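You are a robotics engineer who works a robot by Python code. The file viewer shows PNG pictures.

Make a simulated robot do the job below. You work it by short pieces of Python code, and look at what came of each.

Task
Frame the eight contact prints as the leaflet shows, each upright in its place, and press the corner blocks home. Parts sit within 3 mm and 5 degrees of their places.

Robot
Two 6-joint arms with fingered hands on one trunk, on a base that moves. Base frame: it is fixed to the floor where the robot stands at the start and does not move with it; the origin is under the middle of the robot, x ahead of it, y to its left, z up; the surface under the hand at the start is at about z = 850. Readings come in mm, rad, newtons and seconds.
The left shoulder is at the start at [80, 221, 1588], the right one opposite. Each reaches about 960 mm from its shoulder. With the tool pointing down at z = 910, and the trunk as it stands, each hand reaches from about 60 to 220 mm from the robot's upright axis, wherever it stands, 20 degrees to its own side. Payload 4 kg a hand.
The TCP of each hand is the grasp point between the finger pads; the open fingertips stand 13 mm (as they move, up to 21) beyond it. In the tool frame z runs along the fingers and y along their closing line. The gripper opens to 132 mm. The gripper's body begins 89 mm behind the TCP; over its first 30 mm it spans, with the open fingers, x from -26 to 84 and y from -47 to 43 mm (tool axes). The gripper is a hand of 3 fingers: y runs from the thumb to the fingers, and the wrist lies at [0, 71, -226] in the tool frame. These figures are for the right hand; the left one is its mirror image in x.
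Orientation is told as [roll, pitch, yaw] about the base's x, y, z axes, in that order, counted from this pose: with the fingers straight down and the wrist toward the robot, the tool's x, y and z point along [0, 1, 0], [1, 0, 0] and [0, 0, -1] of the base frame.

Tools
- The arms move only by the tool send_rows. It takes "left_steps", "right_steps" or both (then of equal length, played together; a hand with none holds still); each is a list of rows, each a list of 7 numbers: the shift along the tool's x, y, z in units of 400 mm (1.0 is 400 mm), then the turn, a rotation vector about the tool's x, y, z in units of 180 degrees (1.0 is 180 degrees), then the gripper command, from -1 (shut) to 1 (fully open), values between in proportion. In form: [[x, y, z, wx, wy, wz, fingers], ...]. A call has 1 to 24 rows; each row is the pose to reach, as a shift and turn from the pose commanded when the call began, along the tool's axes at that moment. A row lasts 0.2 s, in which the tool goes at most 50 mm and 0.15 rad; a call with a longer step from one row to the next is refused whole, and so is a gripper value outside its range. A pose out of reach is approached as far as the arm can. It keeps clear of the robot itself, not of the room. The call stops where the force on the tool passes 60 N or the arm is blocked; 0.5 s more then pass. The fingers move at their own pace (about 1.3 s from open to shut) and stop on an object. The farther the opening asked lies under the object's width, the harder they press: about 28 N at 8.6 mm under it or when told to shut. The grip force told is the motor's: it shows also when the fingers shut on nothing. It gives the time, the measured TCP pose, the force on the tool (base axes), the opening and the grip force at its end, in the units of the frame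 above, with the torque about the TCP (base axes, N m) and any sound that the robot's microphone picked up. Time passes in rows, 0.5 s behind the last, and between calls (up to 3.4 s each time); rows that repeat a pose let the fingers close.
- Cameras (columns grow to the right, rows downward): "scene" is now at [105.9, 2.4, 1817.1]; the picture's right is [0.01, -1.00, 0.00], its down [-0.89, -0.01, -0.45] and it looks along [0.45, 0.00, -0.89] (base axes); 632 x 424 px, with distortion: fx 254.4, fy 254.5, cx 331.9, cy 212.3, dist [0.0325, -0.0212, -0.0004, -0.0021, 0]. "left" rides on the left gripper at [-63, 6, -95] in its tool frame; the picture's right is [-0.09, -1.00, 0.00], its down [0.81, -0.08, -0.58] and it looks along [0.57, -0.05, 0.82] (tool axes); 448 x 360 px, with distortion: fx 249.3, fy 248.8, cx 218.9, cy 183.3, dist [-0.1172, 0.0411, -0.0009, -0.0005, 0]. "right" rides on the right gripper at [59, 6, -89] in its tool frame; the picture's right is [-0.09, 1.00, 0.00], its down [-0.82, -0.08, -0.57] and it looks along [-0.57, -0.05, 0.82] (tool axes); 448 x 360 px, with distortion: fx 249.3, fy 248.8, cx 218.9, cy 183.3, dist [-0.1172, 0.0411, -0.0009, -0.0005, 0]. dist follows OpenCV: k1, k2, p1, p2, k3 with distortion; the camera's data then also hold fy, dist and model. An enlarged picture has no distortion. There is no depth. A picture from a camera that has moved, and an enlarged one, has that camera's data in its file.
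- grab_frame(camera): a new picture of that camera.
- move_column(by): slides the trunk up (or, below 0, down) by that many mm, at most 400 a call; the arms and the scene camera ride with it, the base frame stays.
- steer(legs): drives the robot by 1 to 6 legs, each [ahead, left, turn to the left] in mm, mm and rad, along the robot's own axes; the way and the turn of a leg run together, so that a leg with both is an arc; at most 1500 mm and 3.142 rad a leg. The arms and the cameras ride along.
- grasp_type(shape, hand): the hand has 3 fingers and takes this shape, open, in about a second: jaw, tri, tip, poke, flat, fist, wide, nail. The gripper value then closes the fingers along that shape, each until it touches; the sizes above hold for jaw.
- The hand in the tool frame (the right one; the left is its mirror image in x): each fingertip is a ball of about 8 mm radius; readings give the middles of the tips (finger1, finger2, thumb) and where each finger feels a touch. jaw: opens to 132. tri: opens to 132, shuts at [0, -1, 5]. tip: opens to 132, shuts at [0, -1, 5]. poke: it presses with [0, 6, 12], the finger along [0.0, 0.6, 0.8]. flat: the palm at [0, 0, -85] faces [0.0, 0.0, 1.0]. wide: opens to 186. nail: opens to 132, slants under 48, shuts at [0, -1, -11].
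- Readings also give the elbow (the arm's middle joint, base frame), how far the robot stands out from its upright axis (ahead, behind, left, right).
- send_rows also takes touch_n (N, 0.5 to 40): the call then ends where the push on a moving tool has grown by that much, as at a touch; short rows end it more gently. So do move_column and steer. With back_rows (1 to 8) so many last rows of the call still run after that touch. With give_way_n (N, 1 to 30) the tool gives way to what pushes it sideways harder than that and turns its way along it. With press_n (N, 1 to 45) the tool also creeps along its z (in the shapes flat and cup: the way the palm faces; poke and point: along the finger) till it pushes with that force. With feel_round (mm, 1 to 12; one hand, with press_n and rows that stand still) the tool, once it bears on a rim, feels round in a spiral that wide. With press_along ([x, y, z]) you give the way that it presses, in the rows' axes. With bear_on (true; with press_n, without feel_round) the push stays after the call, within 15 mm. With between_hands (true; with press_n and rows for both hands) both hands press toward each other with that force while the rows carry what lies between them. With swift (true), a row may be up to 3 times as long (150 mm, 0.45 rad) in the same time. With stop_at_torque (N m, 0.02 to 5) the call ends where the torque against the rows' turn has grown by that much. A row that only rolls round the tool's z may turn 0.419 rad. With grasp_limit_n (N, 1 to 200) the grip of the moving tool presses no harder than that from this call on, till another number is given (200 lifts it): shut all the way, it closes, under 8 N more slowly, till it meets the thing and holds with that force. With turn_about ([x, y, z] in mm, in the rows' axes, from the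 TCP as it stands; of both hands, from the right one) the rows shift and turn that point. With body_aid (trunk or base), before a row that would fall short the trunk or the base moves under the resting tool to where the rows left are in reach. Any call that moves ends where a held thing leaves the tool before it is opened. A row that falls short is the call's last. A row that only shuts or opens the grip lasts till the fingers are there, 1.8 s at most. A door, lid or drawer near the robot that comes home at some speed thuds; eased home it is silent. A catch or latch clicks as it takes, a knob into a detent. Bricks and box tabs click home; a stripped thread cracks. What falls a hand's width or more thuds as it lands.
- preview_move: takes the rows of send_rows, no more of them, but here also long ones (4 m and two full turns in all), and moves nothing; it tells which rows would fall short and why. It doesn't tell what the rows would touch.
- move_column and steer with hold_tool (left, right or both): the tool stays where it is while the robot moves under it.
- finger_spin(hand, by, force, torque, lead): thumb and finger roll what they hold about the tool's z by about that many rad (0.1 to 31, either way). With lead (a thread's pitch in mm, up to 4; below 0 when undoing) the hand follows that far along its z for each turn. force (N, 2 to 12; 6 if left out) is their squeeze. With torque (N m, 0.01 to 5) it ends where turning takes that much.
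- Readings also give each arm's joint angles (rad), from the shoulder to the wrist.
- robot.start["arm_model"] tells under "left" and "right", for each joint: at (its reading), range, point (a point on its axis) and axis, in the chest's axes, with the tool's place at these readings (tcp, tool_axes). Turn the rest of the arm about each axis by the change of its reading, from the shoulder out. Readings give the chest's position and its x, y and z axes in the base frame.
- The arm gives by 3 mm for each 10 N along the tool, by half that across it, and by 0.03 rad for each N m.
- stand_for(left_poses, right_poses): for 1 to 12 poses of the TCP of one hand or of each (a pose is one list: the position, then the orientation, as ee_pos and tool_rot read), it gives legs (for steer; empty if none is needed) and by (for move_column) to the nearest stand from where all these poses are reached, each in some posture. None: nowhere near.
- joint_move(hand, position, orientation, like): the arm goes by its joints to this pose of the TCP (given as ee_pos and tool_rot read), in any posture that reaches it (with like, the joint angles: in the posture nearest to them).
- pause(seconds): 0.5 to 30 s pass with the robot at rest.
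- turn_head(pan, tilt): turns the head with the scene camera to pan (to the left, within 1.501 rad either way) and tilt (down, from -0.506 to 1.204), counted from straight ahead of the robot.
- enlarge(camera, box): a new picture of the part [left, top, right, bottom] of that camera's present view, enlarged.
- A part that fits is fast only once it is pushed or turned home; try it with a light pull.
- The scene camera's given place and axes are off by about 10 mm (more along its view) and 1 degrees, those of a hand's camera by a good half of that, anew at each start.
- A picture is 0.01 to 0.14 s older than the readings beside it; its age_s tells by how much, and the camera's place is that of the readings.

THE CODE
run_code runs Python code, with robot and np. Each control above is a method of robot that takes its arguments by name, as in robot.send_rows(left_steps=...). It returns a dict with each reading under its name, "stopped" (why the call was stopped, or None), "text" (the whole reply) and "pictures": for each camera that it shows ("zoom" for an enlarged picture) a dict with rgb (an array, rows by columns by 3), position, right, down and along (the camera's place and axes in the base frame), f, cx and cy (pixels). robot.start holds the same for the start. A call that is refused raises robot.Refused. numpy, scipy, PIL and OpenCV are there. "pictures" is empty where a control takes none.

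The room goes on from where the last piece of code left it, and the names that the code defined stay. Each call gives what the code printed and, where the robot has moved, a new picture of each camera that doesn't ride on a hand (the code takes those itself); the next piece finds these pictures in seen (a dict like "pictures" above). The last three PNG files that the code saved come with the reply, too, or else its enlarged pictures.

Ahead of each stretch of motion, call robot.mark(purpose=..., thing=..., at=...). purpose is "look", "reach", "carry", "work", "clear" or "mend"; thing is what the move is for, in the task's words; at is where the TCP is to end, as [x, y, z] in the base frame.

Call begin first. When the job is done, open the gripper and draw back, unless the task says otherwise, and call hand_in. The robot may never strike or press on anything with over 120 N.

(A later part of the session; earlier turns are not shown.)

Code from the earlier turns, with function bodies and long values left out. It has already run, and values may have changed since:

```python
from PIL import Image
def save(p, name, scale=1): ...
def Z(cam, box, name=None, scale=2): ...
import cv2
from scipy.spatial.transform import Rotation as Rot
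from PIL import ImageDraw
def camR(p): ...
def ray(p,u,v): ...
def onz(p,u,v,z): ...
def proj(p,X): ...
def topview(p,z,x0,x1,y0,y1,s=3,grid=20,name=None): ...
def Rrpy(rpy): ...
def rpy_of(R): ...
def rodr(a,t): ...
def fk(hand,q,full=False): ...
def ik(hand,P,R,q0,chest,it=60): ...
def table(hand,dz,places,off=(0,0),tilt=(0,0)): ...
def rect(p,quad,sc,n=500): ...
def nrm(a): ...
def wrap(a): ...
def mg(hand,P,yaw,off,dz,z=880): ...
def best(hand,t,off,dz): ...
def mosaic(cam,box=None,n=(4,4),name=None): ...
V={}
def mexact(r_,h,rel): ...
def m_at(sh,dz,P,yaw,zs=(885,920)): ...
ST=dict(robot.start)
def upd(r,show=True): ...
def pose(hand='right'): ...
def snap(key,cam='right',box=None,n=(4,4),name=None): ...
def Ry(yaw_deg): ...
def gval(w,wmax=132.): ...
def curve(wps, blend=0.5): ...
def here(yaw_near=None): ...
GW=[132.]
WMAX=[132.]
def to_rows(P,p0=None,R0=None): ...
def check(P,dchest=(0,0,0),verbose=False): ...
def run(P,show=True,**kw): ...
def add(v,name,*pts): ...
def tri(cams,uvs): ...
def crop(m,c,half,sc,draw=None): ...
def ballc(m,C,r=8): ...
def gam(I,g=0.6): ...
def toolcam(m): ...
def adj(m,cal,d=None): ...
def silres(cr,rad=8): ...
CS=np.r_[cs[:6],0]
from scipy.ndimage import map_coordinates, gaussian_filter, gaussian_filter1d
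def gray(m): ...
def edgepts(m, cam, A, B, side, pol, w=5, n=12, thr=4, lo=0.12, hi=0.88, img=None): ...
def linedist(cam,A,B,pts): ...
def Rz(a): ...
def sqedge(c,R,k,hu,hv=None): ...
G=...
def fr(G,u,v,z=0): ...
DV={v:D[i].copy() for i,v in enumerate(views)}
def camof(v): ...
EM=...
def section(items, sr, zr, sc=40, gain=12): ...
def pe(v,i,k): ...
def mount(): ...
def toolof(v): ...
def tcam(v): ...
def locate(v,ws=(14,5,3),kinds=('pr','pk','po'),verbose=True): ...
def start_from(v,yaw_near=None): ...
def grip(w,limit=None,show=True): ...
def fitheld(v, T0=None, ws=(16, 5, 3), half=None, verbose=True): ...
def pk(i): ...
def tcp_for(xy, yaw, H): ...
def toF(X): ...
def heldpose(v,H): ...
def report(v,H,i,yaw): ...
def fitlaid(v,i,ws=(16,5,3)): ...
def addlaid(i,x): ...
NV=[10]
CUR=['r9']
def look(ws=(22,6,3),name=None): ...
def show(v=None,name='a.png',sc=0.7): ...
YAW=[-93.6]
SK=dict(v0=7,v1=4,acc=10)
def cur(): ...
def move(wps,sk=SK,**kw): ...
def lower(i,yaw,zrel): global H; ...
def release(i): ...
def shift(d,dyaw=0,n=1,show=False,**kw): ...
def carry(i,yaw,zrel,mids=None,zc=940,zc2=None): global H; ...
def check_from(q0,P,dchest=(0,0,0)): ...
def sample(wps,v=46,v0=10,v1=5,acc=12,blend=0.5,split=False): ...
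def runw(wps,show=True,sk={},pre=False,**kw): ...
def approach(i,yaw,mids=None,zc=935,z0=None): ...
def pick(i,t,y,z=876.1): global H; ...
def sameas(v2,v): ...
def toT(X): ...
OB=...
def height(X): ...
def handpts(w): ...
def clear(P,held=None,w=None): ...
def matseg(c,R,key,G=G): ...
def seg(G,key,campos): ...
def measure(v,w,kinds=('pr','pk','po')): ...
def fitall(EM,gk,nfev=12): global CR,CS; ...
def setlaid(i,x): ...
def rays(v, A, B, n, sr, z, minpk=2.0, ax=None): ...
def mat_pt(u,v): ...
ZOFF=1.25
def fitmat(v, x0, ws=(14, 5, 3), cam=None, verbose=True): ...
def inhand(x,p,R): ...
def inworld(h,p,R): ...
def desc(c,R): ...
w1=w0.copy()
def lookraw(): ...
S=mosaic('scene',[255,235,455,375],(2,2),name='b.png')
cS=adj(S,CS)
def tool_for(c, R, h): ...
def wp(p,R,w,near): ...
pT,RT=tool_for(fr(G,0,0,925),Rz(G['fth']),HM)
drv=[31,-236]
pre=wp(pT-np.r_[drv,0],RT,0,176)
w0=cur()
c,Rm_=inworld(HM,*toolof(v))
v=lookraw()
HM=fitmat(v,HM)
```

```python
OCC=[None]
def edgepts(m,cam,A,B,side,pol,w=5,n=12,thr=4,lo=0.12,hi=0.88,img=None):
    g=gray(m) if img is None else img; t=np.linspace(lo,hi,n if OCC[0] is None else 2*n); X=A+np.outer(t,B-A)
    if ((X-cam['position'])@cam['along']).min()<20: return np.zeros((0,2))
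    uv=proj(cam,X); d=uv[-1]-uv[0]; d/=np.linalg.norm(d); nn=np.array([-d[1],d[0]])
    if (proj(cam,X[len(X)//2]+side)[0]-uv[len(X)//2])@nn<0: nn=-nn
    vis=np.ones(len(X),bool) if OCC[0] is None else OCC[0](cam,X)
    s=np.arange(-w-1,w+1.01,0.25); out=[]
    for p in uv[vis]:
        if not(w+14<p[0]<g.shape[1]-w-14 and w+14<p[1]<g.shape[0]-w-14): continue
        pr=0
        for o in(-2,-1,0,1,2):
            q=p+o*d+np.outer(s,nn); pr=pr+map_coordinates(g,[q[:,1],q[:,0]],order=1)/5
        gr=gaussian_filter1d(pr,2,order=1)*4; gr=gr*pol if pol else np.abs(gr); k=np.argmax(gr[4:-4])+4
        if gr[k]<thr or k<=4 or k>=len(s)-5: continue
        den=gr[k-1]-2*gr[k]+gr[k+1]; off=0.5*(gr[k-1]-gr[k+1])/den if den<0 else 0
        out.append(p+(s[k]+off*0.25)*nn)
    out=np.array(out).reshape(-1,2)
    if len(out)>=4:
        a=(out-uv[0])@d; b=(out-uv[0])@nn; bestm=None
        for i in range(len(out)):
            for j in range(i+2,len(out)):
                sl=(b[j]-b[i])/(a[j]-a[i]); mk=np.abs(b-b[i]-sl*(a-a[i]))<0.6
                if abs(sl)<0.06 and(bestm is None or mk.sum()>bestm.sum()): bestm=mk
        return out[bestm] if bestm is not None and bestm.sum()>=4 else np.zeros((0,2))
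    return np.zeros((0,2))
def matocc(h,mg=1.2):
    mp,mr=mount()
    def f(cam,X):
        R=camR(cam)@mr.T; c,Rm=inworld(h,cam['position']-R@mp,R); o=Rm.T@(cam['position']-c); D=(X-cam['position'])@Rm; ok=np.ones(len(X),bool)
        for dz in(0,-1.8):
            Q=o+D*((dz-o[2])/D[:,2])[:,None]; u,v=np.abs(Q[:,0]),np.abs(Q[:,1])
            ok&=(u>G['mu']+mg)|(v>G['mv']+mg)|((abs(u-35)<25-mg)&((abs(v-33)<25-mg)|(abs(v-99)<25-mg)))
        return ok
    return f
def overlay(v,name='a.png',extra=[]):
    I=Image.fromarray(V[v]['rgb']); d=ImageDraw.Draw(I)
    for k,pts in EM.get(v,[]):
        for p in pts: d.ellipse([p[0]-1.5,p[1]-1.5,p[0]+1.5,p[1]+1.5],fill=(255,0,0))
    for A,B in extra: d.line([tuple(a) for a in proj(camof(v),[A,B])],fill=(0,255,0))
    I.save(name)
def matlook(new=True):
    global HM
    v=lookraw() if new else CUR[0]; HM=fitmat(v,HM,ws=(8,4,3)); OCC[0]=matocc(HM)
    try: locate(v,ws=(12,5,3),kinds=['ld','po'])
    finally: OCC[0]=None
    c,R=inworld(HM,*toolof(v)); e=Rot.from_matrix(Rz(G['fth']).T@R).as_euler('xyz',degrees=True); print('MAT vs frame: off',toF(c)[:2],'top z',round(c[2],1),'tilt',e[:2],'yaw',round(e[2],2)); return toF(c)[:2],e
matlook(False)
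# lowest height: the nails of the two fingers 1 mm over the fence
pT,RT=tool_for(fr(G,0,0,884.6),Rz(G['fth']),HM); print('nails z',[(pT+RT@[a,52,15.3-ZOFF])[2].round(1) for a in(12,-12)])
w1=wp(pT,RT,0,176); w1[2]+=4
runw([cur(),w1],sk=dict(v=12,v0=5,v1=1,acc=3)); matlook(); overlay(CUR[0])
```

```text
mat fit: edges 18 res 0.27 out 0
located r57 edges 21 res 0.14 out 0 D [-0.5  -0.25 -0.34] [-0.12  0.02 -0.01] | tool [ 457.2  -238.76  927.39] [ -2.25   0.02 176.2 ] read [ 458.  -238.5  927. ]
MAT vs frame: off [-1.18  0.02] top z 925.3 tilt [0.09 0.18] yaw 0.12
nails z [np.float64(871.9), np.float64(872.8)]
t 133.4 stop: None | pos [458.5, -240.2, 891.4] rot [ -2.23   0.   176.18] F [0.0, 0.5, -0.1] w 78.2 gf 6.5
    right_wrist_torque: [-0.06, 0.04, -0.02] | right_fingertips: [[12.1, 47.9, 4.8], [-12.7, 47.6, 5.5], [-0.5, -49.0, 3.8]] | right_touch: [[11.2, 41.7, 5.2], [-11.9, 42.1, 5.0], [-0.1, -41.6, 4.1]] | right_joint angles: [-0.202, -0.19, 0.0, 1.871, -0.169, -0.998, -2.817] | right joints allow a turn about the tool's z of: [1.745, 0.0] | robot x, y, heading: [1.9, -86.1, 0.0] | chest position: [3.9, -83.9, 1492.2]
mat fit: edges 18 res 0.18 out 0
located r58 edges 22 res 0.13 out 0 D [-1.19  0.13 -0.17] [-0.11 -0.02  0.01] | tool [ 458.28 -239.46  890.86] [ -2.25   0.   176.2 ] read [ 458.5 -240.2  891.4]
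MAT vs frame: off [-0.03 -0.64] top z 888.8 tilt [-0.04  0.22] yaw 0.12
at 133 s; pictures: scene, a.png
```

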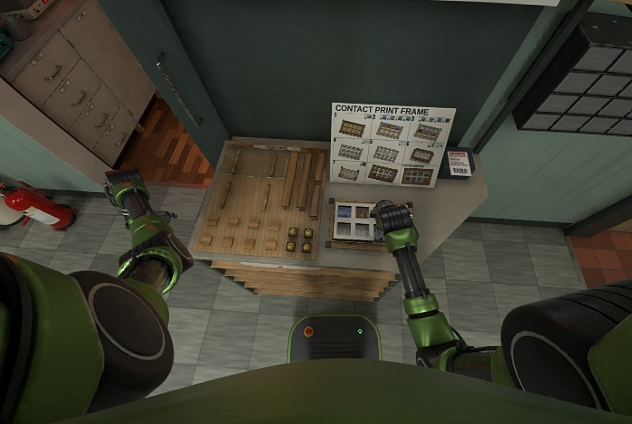

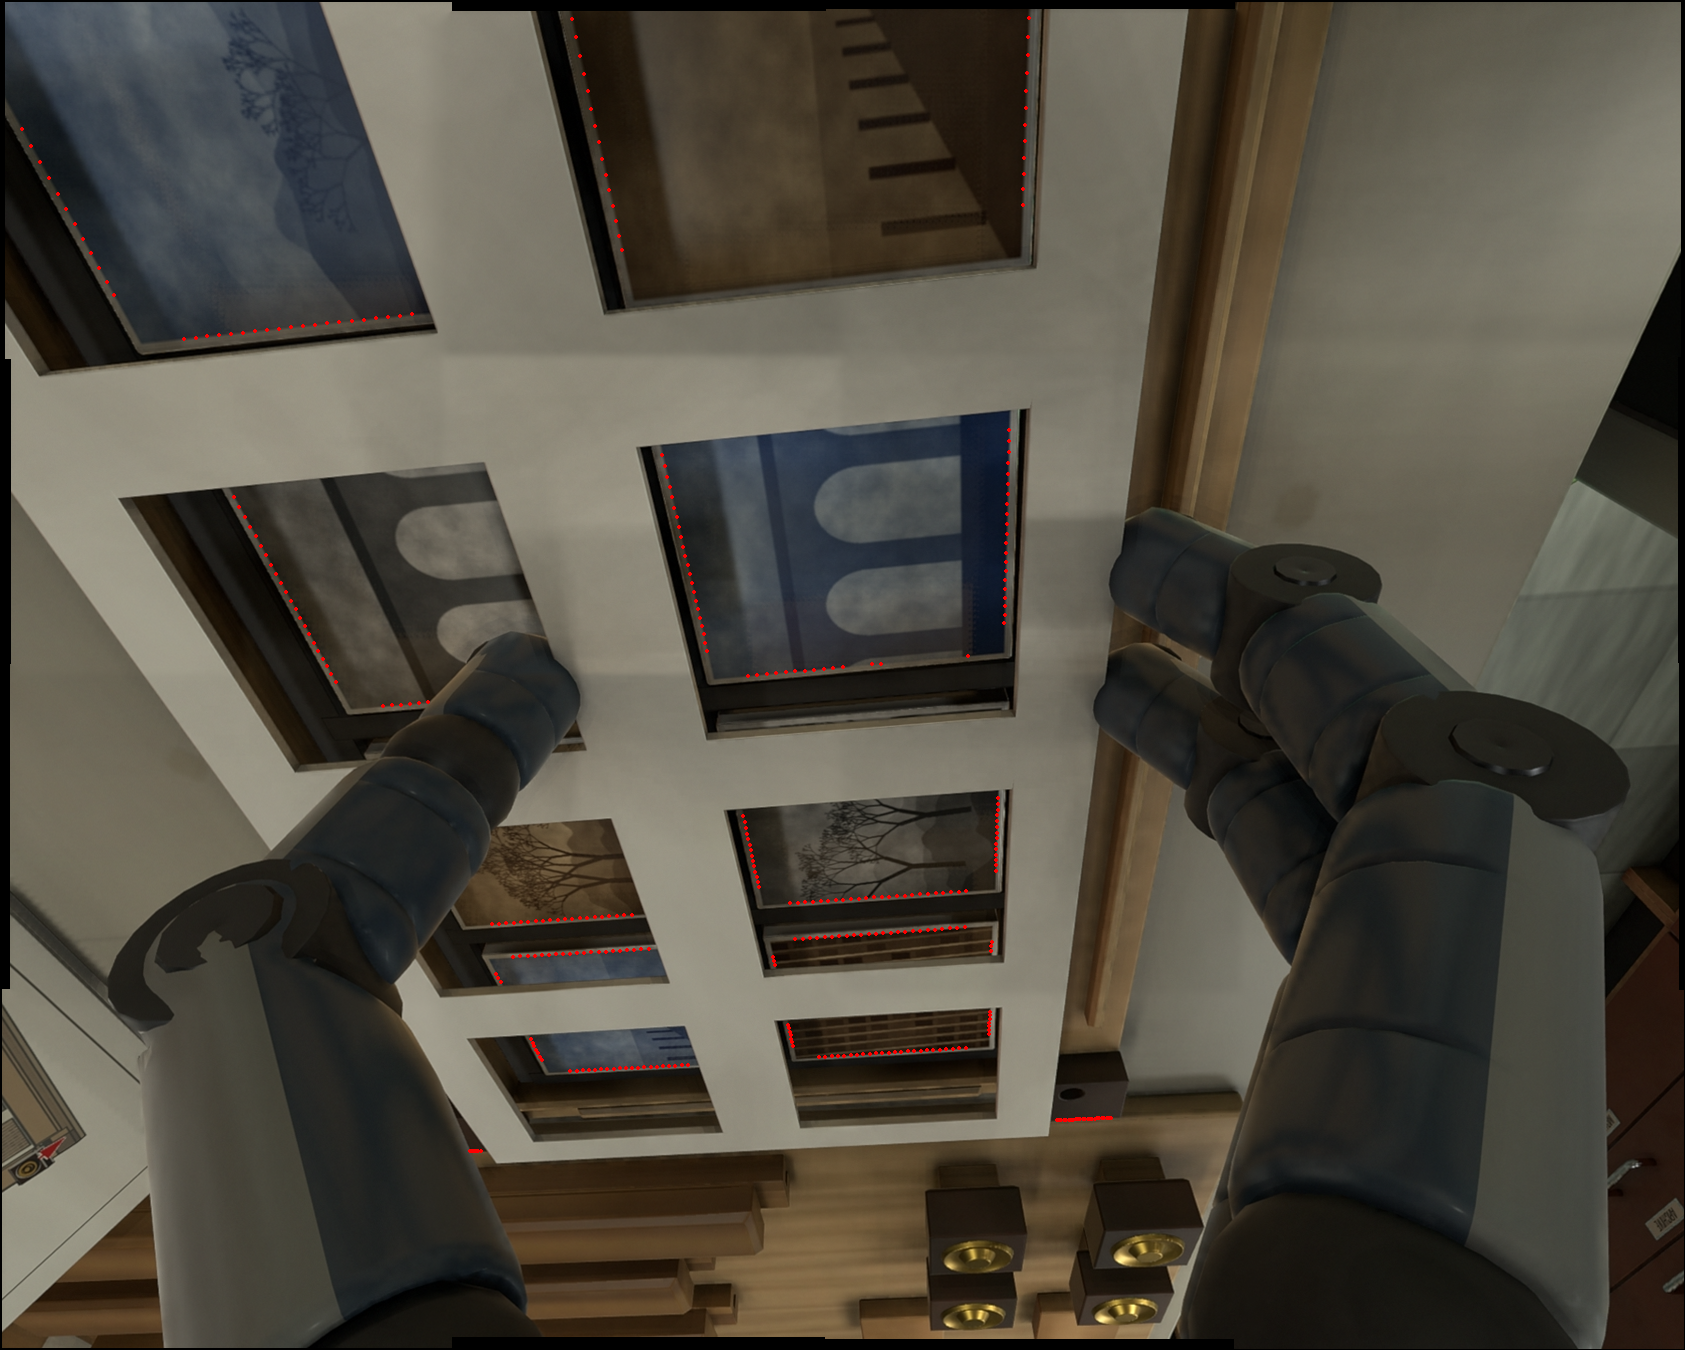

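```python
d=Rz(G['fth'])@[0.03,0.55,-6.3]
shift(d,n=3,touch_n=3,show=True); e,a=matlook()
```

```text
t 134.4 stop: None | pos [458.2, -239.7, 886.0] rot [ -2.23   0.   176.18] F [-0.2, 0.0, -0.3] w 78.2 gf 6.3
    right_wrist_torque: [0.01, -0.02, 0.02] | right_fingertips: [[12.1, 47.9, 4.8], [-12.7, 47.6, 5.5], [-0.5, -49.0, 3.8]] | right_touch: [[11.2, 42.1, 5.1], [-11.8, 41.9, 5.5], [0.2, -41.6, 3.6]] | right_joint angles: [-0.204, -0.19, 0.0, 1.855, -0.173, -0.983, -2.81] | right joints allow a turn about the tool's z of: [1.745, 0.0] | robot x, y, heading: [1.9, -86.0, 0.0] | chest position: [3.9, -83.8, 1492.2]
mat fit: edges 18 res 0.18 out 0
located r59 edges 20 res 0.12 out 0 D [ 0.13  0.4  -0.32] [-0.03 -0.05  0.05] | tool [ 457.94 -238.81  885.1 ] [ -2.22  -0.04 176.2 ] read [ 458.2 -239.7  886. ]
MAT vs frame: off [-0.42 -0.02] top z 883.0 tilt [-0.1   0.25] yaw 0.12
at 134 s; pictures: scene, 1143_zoom.png, 1144_zoom.png, 1145_zoom.png
```

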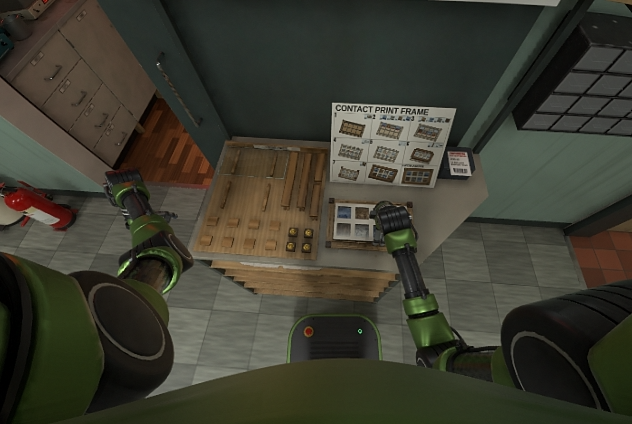

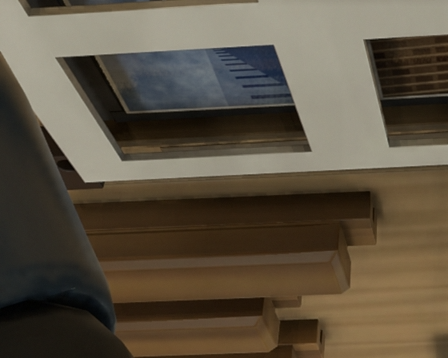

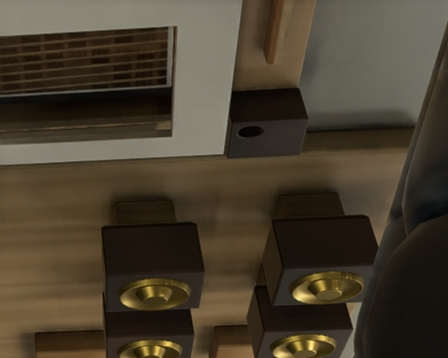

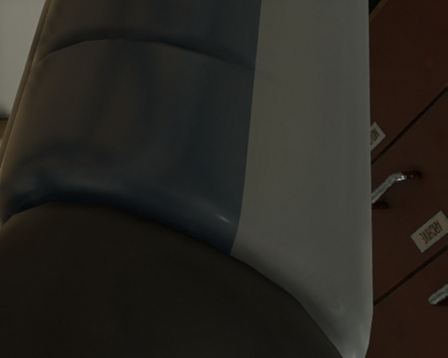

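```python
robot.mark(purpose="clear",thing="mat",at=[457.9,-238.8,885.1])
vp=CUR[0]; grip(96); v=lookraw(); sameas(v,vp)
x=fitmat(v,np.r_[fr(G,0,0,870.1),0,0,np.radians(G['fth'])],cam=camof(v),ws=(14,5,3)); print(toF(x[:3]),np.degrees(x[3:5]),np.degrees(x[5])-G['fth']); XM=x
show(sc=1)
```

```text
t 135.5 stop: None | pos [458.2, -239.7, 886.0] rot [ -2.23   0.   176.18] F [-0.4, 0.7, 0.2] w 94.3 gf 0.0
    right_mean force: [0.0, -0.2, -0.13] | right_wrist_torque: [0.0, 0.01, -0.01] | right_fingertips: [[11.2, 54.7, 4.7], [-11.8, 54.4, 4.9], [0.4, -57.3, 3.8]] | right_joint angles: [-0.204, -0.19, 0.0, 1.855, -0.173, -0.983, -2.81] | right joints allow a turn about the tool's z of: [1.745, 0.0] | robot x, y, heading: [1.9, -86.0, 0.0] | chest position: [3.8, -83.8, 1492.2]
mat fit: edges 18 res 0.18 out 0
[ -0.59  -0.63 870.19] [0.03 0.02] 0.048941259847364194
at 136 s; pictures: scene, a.png
```

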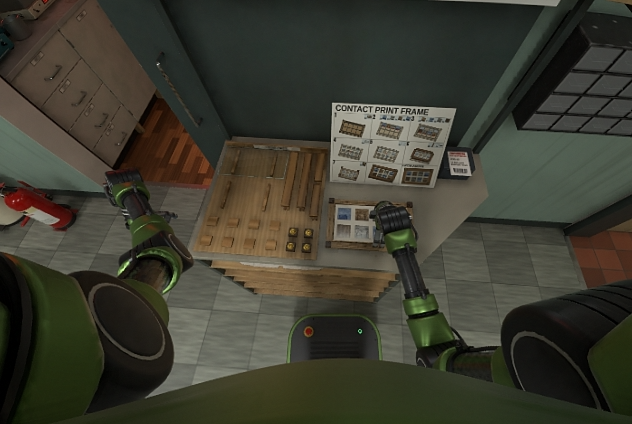

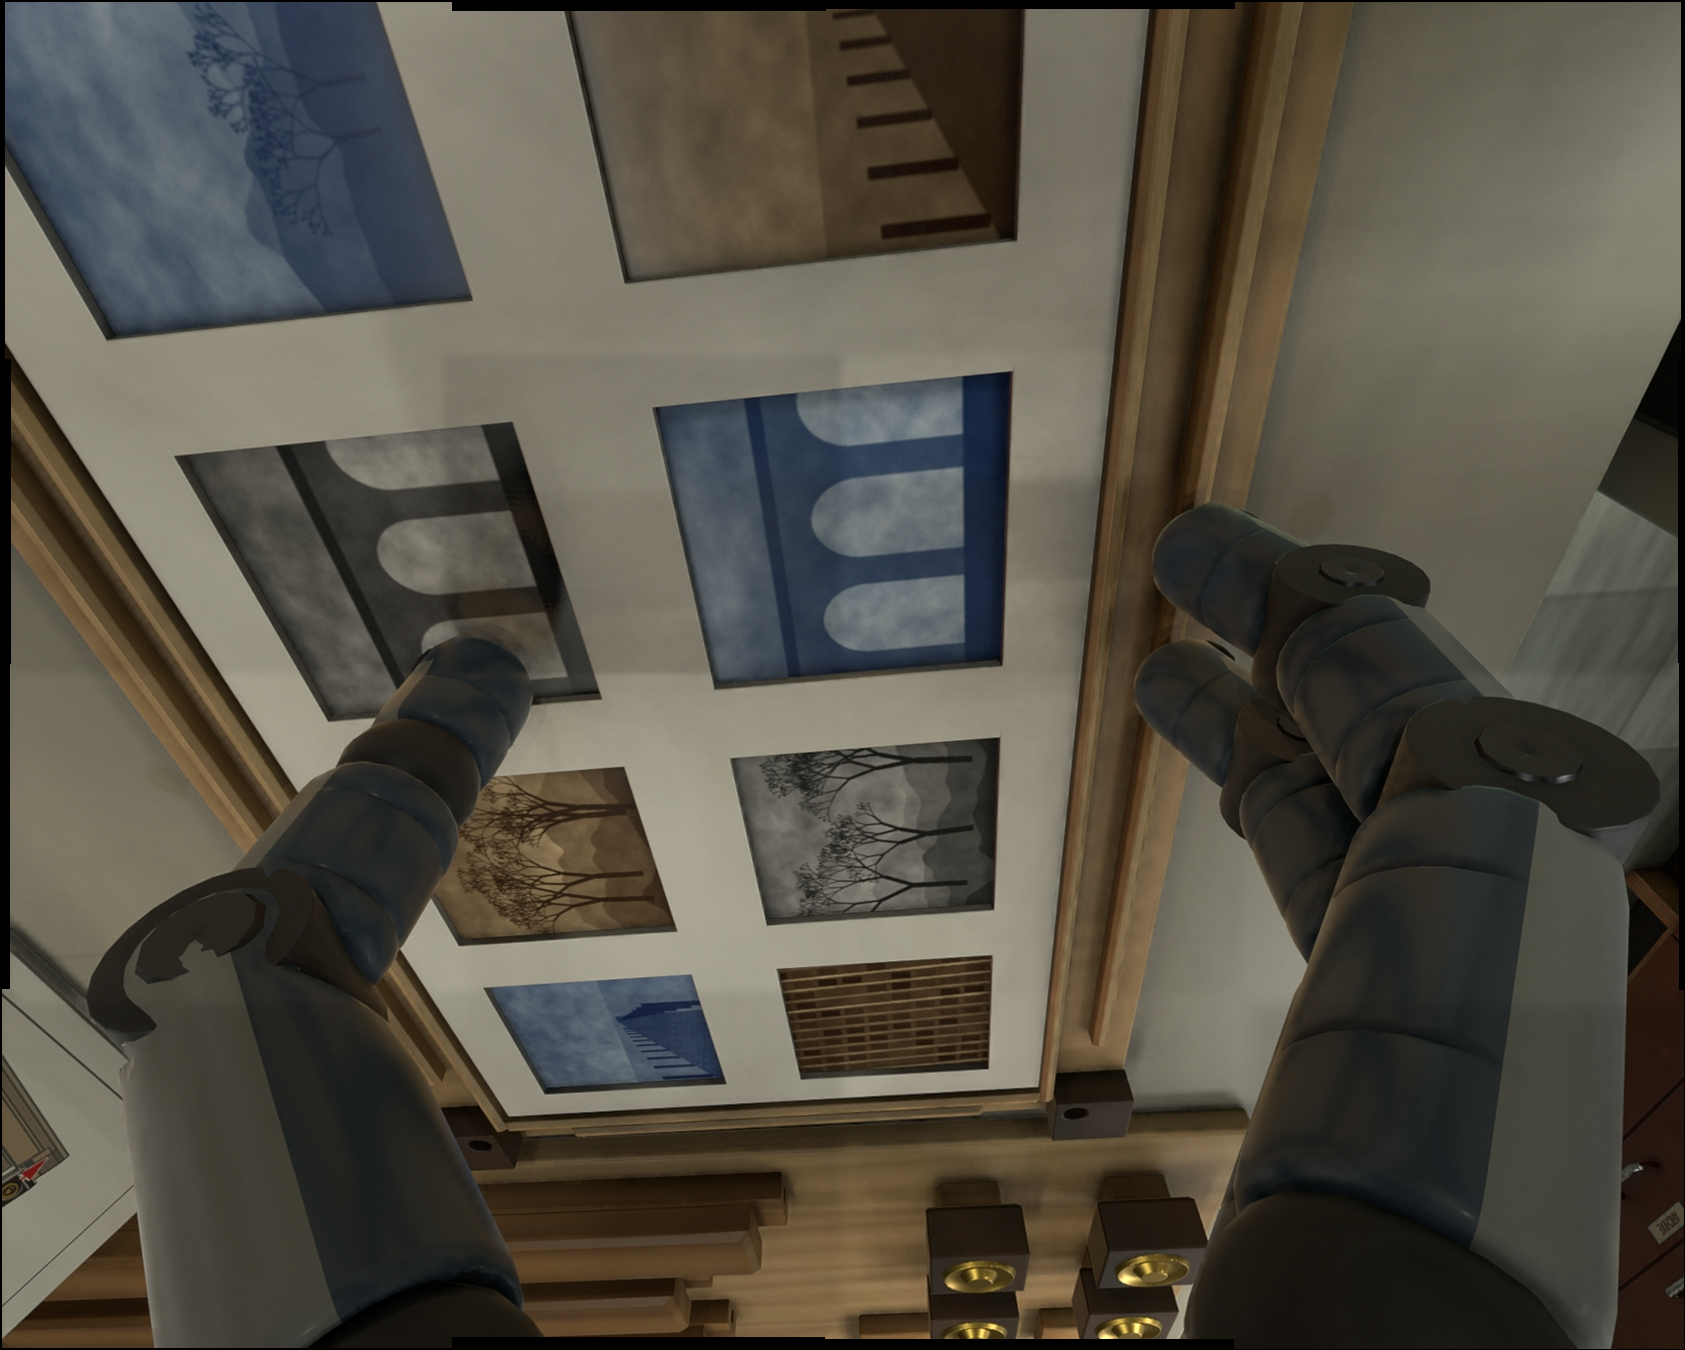

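```python
MAT_TRAY=dict(mx=G['mx'],my=G['my'],ma=G['ma'],mz=G['mz'])
TC=np.array([G['mx'],G['my'],0]); TA=-4.89; RTr=Rz(TA)
def tr(u,v,z=0): return TC+RTr@[u,v,z]
def toTr(X): return (np.array(X)-TC)@RTr
G.update(mx=XM[0],my=XM[1],mz=XM[2],ma=np.degrees(XM[5]))
snap('s4','scene'); locate('s4',ws=(8,4,3),kinds=['mt','po'])
m=Z('scene',[215,135,335,190]); m['cam']='scene'; V['s5']=dict(m,tcp=V['s4']['tcp']); DV['s5']=DV['s4']
m=mosaic('scene',[215,135,335,225],(2,2)); V['s5']=dict(m,tcp=V['s4']['tcp'])
def trview(v,z,ur,vr,s=4,name=None,grid=10):
    us=np.arange(ur[1],ur[0],-1/s); vs=np.arange(vr[1],vr[0],-1/s); Vv,Uu=np.meshgrid(vs,us)
    X=TC+np.stack([Uu.ravel(),Vv.ravel(),np.full(Uu.size,z)],1)@RTr.T; uv=proj(camof(v),X).astype(np.float32).reshape(Uu.shape+(2,))
    I=gam(Image.fromarray(cv2.remap(V[v]['rgb'],uv[...,0],uv[...,1],cv2.INTER_CUBIC)),0.7); d=ImageDraw.Draw(I)
    for u in np.arange(np.ceil(ur[0]/grid)*grid,ur[1],grid):
        d.text((0,(ur[1]-u)*s-5),str(int(u)),fill=(255,255,0))
        for w in np.arange(np.ceil(vr[0]/grid)*grid,vr[1],grid): d.point([((vr[1]-w)*s,(ur[1]-u)*s)],fill=(0,255,0))
    for w in np.arange(np.ceil(vr[0]/grid/2)*grid*2,vr[1],grid*2): d.text(((vr[1]-w)*s-8,0),str(int(w)),fill=(255,255,0))
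    if name: I.save(name)
    return I
trview('s5',875,(60,290),(-310,160),3.6,'a.png')
for v in('s0','s1','s5'): rays(v,tr(0,-125),tr(0,-95),RTr[:,0],(225,280),876,1.5)
for v in('r52','r53'): rays(v,tr(0,-40),tr(0,-10),RTr[:,0],(78,100),876,1.5)
for v in('s0','s1','s5'): rays(v,tr(0,-60),tr(0,60),RTr[:,0],(80,100),876,1.5)
```

```text
located s4 edges 19 res 0.21 out 0 D [ 0.13  0.1  -1.54] [ 0.06  0.05 -0.  ] | tool [ 160.39  -82.59 1615.69] [ 61.87  -4.67 -87.42] read [ 458.2 -239.7  886. ]
s0 slope -0.781 230.28(-4) 232.60(+17) 236.48(-10) 239.68(+5) 243.32(+2) 246.16(-4) 248.04(+14) 250.04(-14) 252.04(+7) 254.28(-4) 260.40(+2)
s1 slope -0.825 228.64(-2) 230.80(-2) 232.56(+16) 234.60(-7) 236.24(-8) 240.08(+5) 243.64(+3) 246.60(-6) 248.36(+18) 250.44(-16) 252.44(+8) 254.68(-5) 259.32(-2) 261.00(+2)
s5 slope -0.862 227.88(-2) 230.68(-3) 232.16(+19) 233.96(-7) 235.56(-10) 237.08(+3) 239.84(+5) 242.96(+4) 246.84(-6) 248.20(+16) 250.36(-14) 252.20(+7) 254.64(-4) 259.48(-3) 260.96(+2)
r52 slope -0.996 84.60(+5) 86.52(+7) 88.08(-8)
r53 slope -1.159 84.32(+2) 86.52(+7) 88.08(-7) 89.32(-2) 90.16(-2) 90.92(-7) 91.80(-7) 92.68(-7) 93.52(-7) 94.40(-6) 95.24(-6) 96.12(-6) 96.96(-6) 97.84(-6) 98.68(-6) 99.56(-6)
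s0 slope -0.610 82.60(+2) 85.84(+10) 88.24(-11)
s1 slope -0.654 83.08(+2) 86.16(+7) 88.32(-10)
s5 slope -0.671 86.28(+5) 88.20(-10)
at 136 s; pictures: a.png
```

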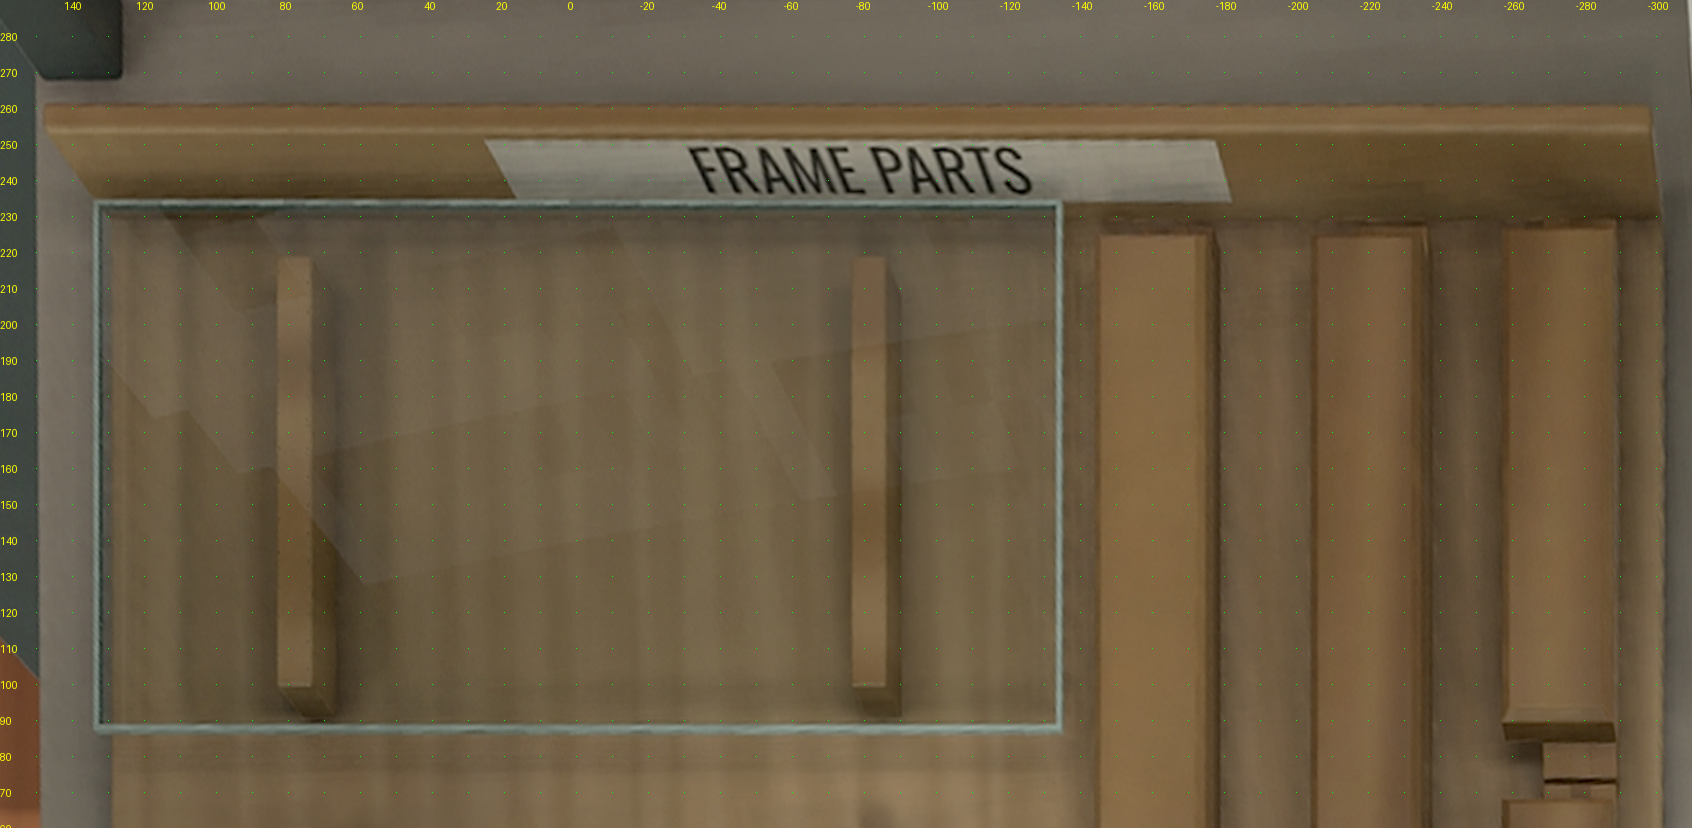

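```python
print('back of table',toTr(onz(camof('s0'),600,283,851.5)),toTr(onz(camof('s0'),285,267,851.5)))
robot.mark(purpose="clear",thing="mat",at=[470,-205,1040])
w0=cur(); wps=[w0,np.r_[w0[:2],930,w0[3:6],100],[470,-205,1040,0,0,175.1,132]]
P=sample(wps,v=40,v0=8,v1=5,acc=10); print(len(P),check(P))
pl,Rl=pose('left'); f=np.linspace(0,1,len(P)+1)[1:]; f=f*f*(3-2*f)
L=[[float(a) for a in np.r_[Rl.T@(np.array([-70,75,25.])*k)/400,0,0,0,1]] for k in f]
R_=to_rows(P,w0[:3],Rrpy(np.radians(w0[3:6])))
t=robot.preview_move(left_steps=L,right_steps=R_)['text']; print(t)
assert 'fall short' not in t
upd(robot.send_rows(left_steps=L,right_steps=R_)); GW[0]=132; YAW[0]=175.1; print(ST['left_ee_pos'],ST['left_joint angles'])
robot.mark(purpose="reach",thing="glass",at=[745,246,905])
upd(robot.grasp_type(shape='wide',hand='right')); WMAX[0]=186.; GW[0]=186.
upd(robot.steer(legs=[[48,316,0]]))
upd(robot.move_column(by=-105))
v=lookraw(); show(sc=1)
```

```text
back of table [314.   -95.04 851.5 ] [311.13 140.96 851.5 ]
8 [0.18 0.17 0.17 0.19 0.2  0.2  0.21 0.21]
every row is in reach
left fingertips at the last pose, as now bent (base frame): [[445.0, 569.0, 912.0], [445.0, 593.0, 912.0], [296.0, 581.0, 913.0]]
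right fingertips at the last pose, as now bent (base frame): [[415.0, -212.0, 1034.0], [417.0, -188.0, 1034.0], [527.0, -210.0, 1035.0]]
t 138.2 stop: None | pos [472.0, -205.4, 1038.9] rot [  0.29   0.29 175.1 ] F [0.9, -0.2, 1.0] w 131.9 gf 0.2
    right_wrist_torque: [0.0, 0.01, 0.02] | right_fingertips: [[12.8, 73.7, 5.4], [-11.6, 74.3, 4.2], [0.4, -75.2, 4.5]] | right_joint angles: [-0.328, -0.038, 0.0, 2.168, -0.269, -1.473, -2.793] | left joints allow a turn about the tool's z of: [1.92, -0.175] | right joints allow a turn about the tool's z of: [1.047, -0.175] | robot x, y, heading: [1.9, -86.0, 0.0] | chest position: [2.4, -84.6, 1492.3]
[370.3, 582.0, 917.3] [0.89, 0.565, 0.0, 0.965, -0.567, -1.953, -0.991]
t 139.1 stop: None | pos [471.9, -205.5, 1038.9] rot [  0.29   0.23 175.1 ] F [-0.2, 0.2, -0.4] w 186.1 gf 0.0
    right_wrist_torque: [-0.01, 0.0, -0.02] | right_fingertips: [[11.9, 102.3, -11.9], [-11.8, 101.2, -11.7], [0.2, -101.7, -14.2]] | right_joint angles: [-0.328, -0.038, 0.0, 2.168, -0.269, -1.473, -2.793] | robot x, y, heading: [1.9, -86.0, 0.0] | chest position: [2.4, -84.7, 1492.3]
t 141.9 stop: None | pos [518.6, 113.4, 1039.2] rot [  0.4    0.29 175.15] F [1.2, 1.6, -0.7] w 186.1 gf 0.0
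    right_wrist_torque: [-0.01, 0.0, 0.02] | right_fingertips: [[11.9, 102.3, -11.9], [-11.6, 101.7, -13.3], [0.4, -102.7, -15.5]] | right_joint angles: [-0.332, -0.038, 0.0, 2.168, -0.272, -1.475, -2.789] | robot x, y, heading: [49.0, 232.0, 0.004] | chest position: [53.0, 233.0, 1492.4]
t 143.8 stop: None | pos [518.1, 111.8, 934.7] rot [  0.29   0.29 174.98] F [-0.3, 0.5, 0.9] w 186.1 gf 0.1
    right_wrist_torque: [0.0, 0.0, 0.03] | right_fingertips: [[11.9, 102.3, -11.9], [-11.6, 101.7, -13.3], [0.4, -102.7, -15.5]] | right_joint angles: [-0.33, -0.038, 0.0, 2.169, -0.271, -1.475, -2.789] | robot x, y, heading: [49.0, 231.9, 0.004] | chest position: [50.1, 231.0, 1386.6]
at 144 s; pictures: scene, a.png
```

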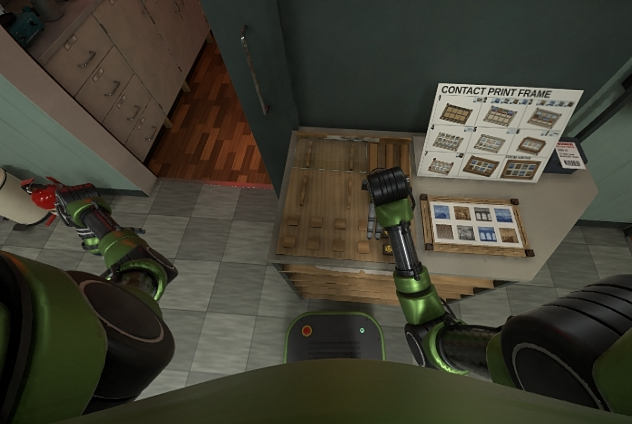

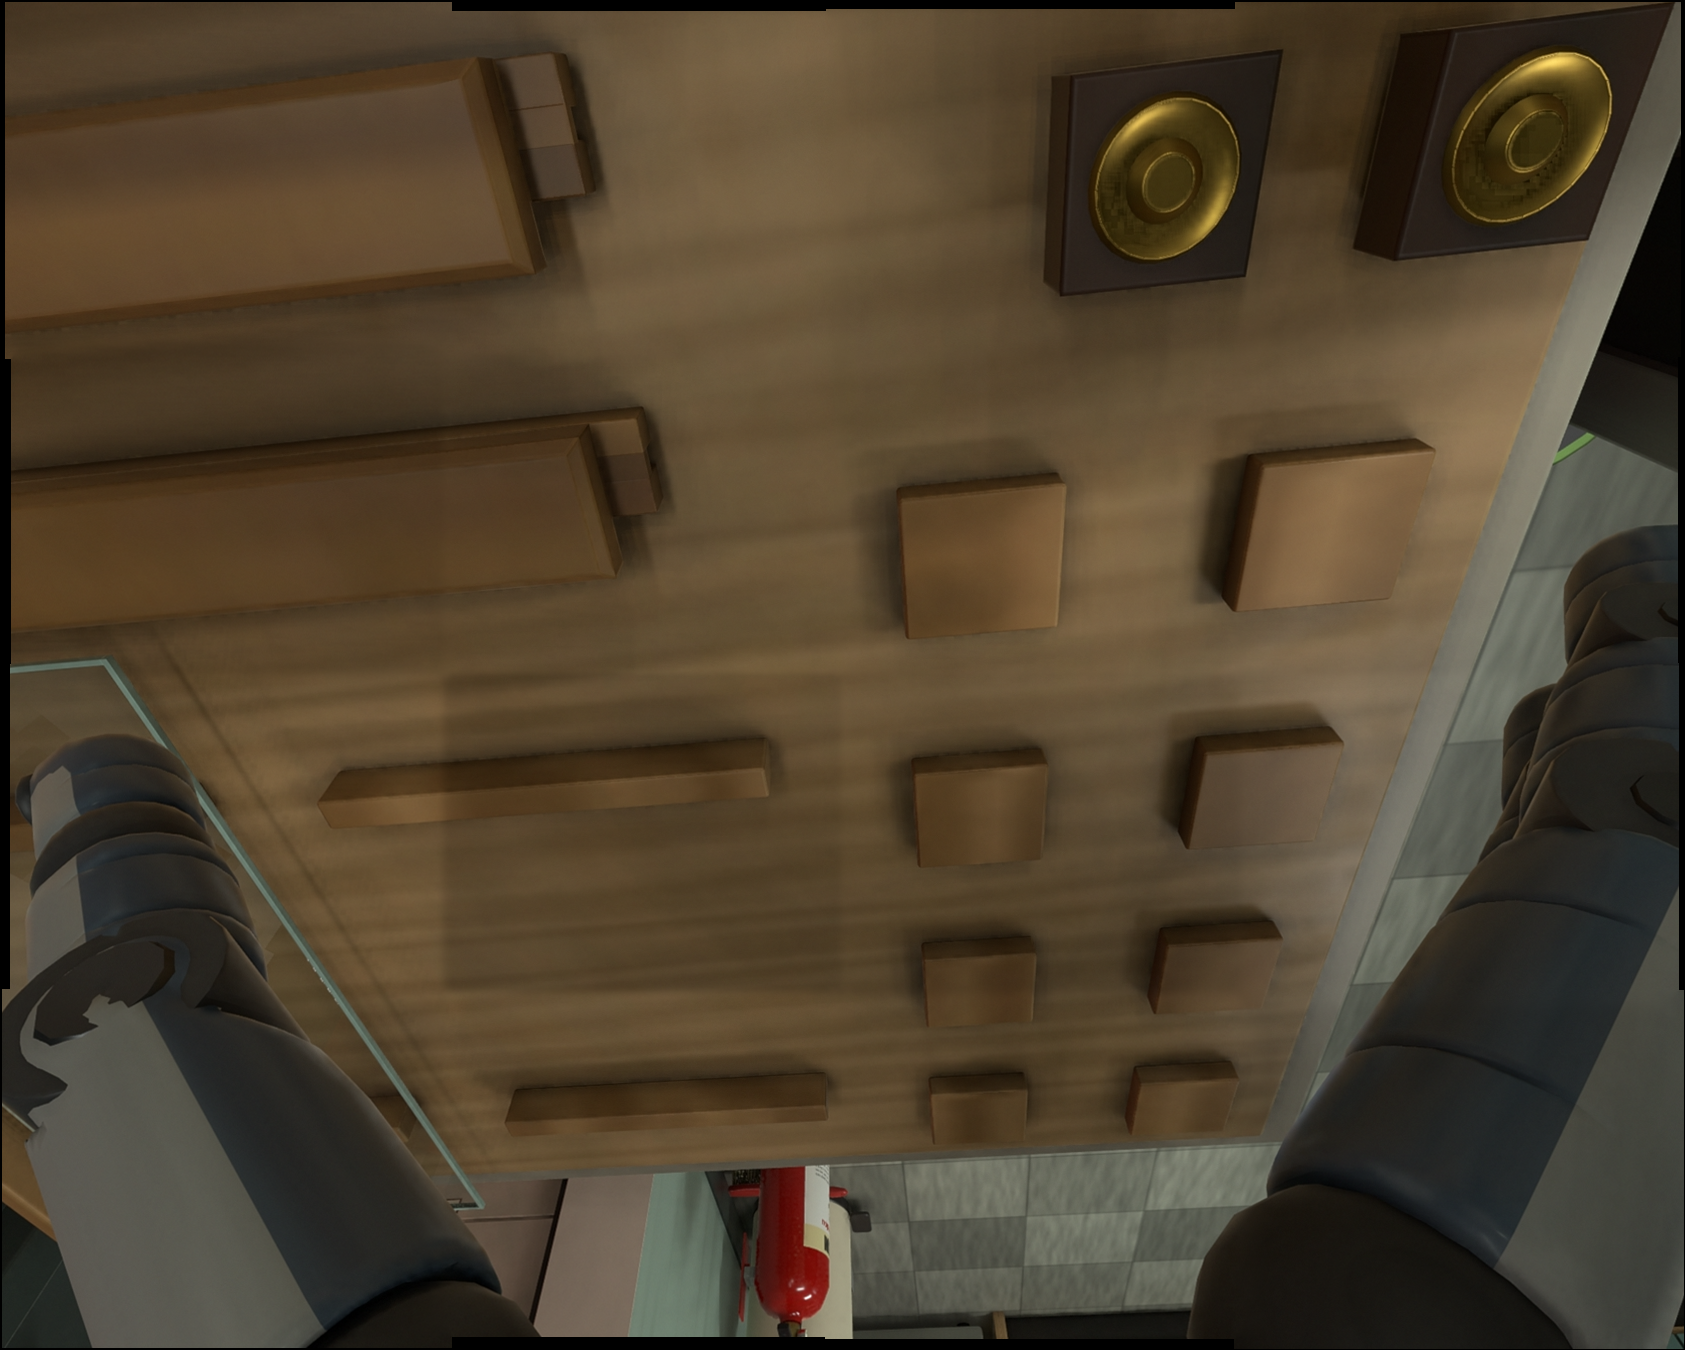

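```python
OB.pop('mat'); OB['battens']=(55,180,-50,135,875)
yG=180+TA; t=tr(128,-0.5)
w0=cur(); wps=[w0,[t[0]-40,t[1]-25,930,0,0,yG,160],[t[0],t[1],903,0,0,yG,154]]
P=sample(wps,**SK); print(check(P)); print(check_from(check_from(ST['right_joint angles'],P)[1],[np.array([*tr(u,0)[:2],z,0,0,yG]) for u,z in((128,880),(145,868))]))
move(wps); v=lookraw(); show(sc=1)
```

```text
[0.22 0.22 0.24 0.26 0.28 0.31 0.33 0.36 0.39 0.41 0.42]
(array([0.44, 0.46]), array([-0.41,  0.7 ,  0.  ,  0.89, -0.37, -0.99, -2.54]))
[11] margin 0.22 every row is in reach
t 146.6 stop: None | pos [742.9, 246.3, 904.1] rot [  0.11   0.23 175.21] F [1.0, -0.9, 0.1] w 152.6 gf 0.0
    right_wrist_torque: [0.0, -0.02, -0.01] | right_fingertips: [[11.3, 85.3, -1.0], [-11.9, 84.7, -1.2], [-0.6, -86.5, -3.1]] | right_joint angles: [-0.421, 0.618, 0.0, 1.14, -0.354, -1.143, -2.588] | right joints allow a turn about the tool's z of: [1.222, -0.349] | robot x, y, heading: [49.0, 231.9, 0.004] | chest position: [52.3, 232.2, 1388.2]
at 147 s; pictures: scene, a.png
```

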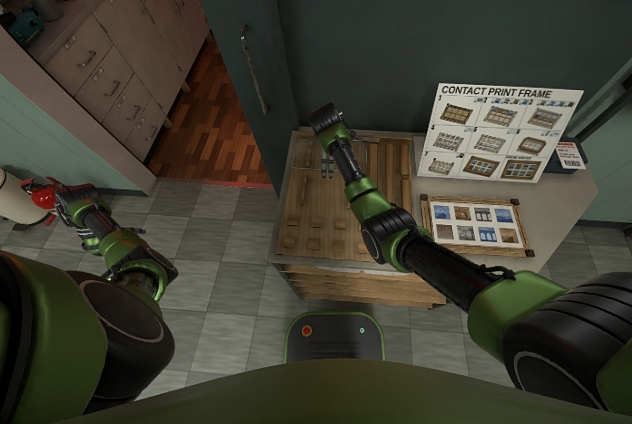

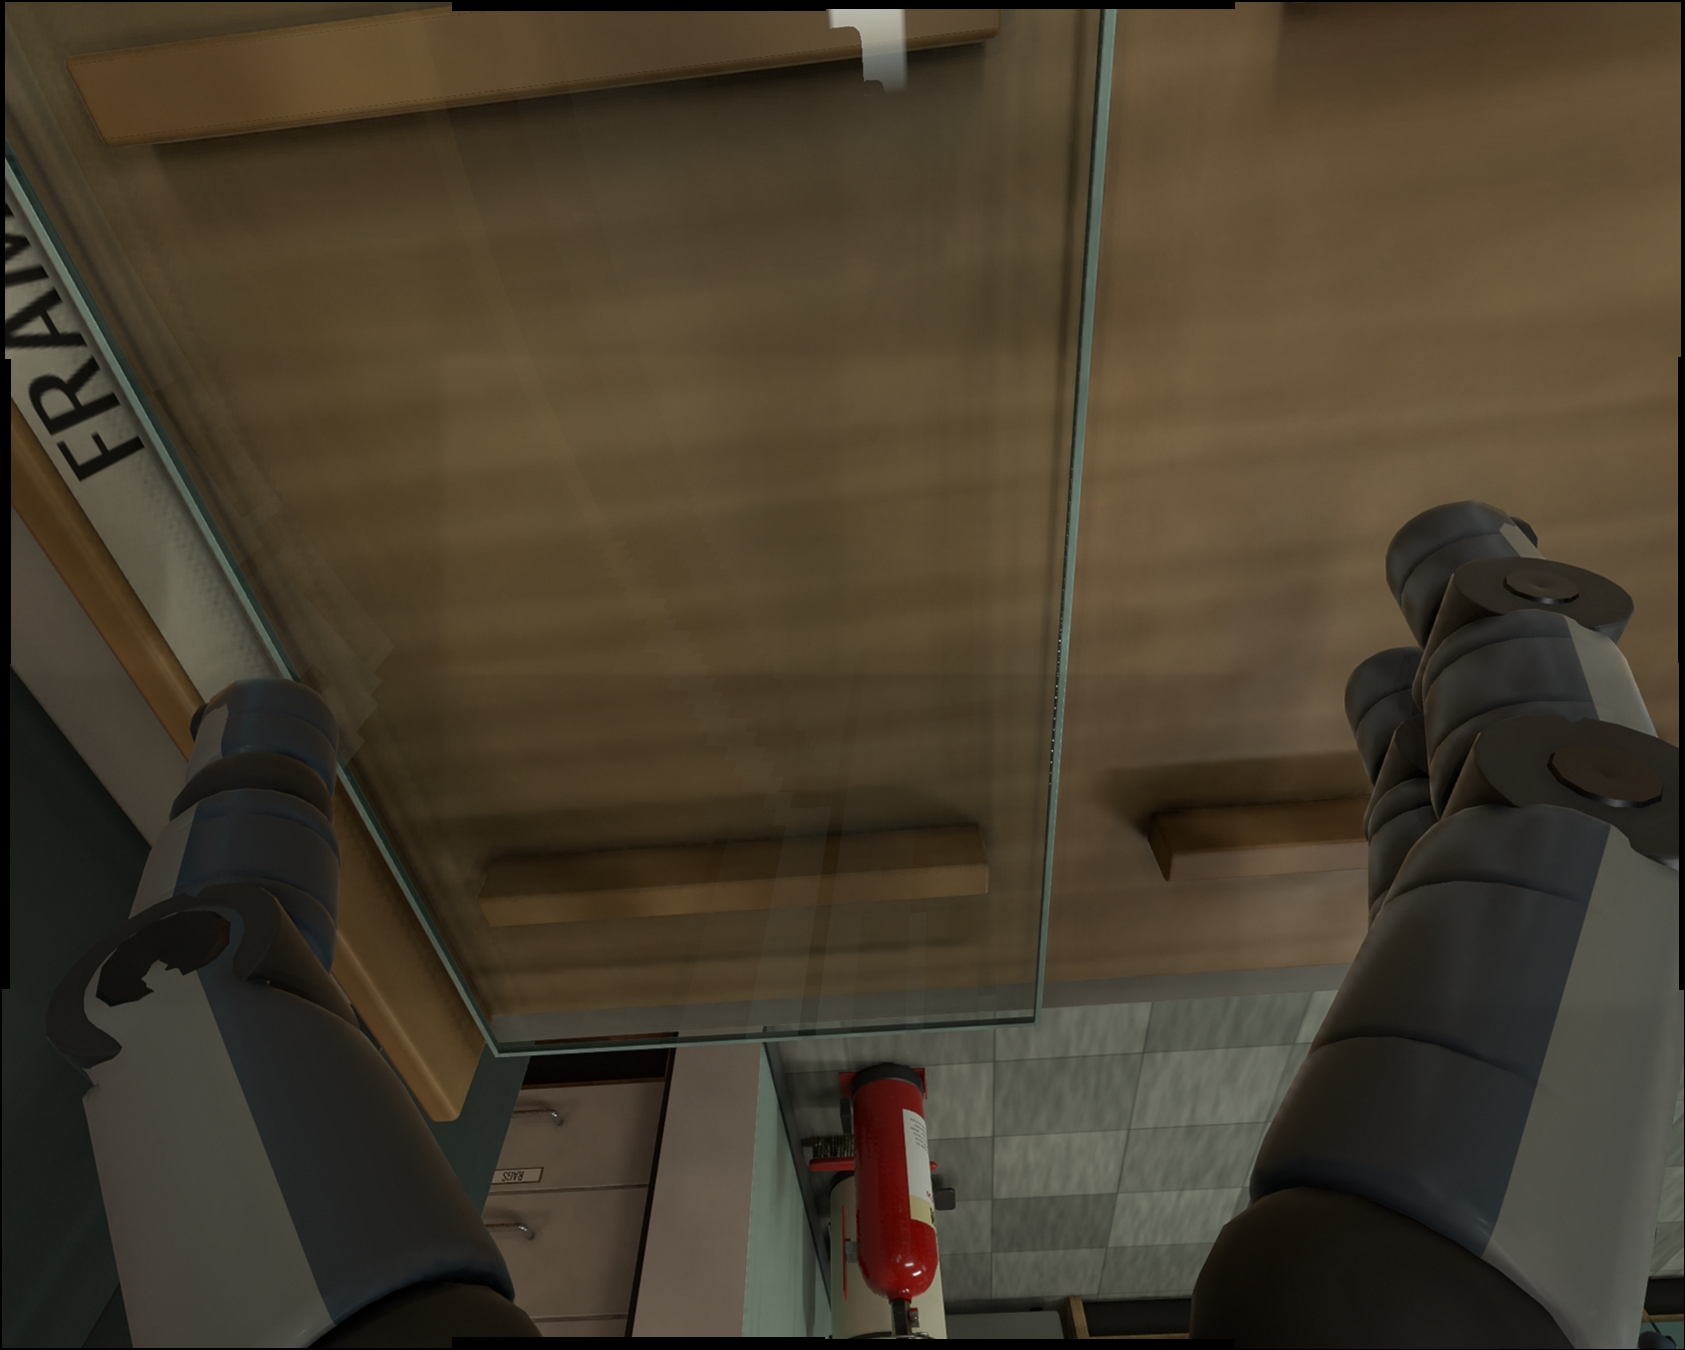

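```python
def teal(m):
    if 'tl' not in m:
        a=np.asarray(m['rgb']).astype(np.float32); m['tl']=gaussian_filter(60*np.log((a[...,1]+a[...,2]+20)/(2*a[...,0]+20))*2+0.3*a.mean(2),0.7)
    return m['tl']
v=CUR[0]
Image.fromarray(np.vstack([np.hstack([gam(crop(V[v],c,(70,50),6),0.7) for c in cc]) for cc in(((1030,1010),(505,1040)),((1085,350),(110,330)))])).save('a.png')
for vv in('s0','s1','s5'):
    rays(vv,tr(120,0),tr(200,0),RTr[:,1],(128,140),876,2); rays(vv,tr(120,0),tr(200,0),-RTr[:,1],(128,140),876,2)
rays(v,tr(0,-70),tr(0,-30),RTr[:,0],(82,94),876.2,2); rays(v,tr(0,-60),tr(0,-20),RTr[:,0],(228,240),876.2,2); rays(v,tr(110,0),tr(200,0),RTr[:,1],(124,142),876.2,1.5)
```

```text
s0 slope -0.451 131.60(-8) 133.12(+18) 134.88(-9)
s0 slope 0.169 132.68(+13) 134.60(-14)
s1 slope -0.298 132.96(+10) 134.68(-17) 136.28(+3)
s1 slope 0.016 132.92(+16) 134.64(-15) 137.08(-2)
s5 slope -0.603 128.40(-2) 130.76(-7) 132.00(+20) 133.56(-8)
s5 slope 0.289 133.52(+12) 135.24(-15)
r62 slope 0.255 85.72(+8) 87.24(-17) 87.72(+14) 89.36(-3) 90.52(+3)
r62 slope -0.838 228.36(+2) 231.40(+18) 232.96(-11) 233.96(+3) 234.68(-5) 237.80(-2) 238.92(+2)
r62 slope -1.529 128.52(+2) 129.68(-4) 132.12(-9) 134.68(+19) 136.72(-9)
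at 147 s; pictures: a.png
```

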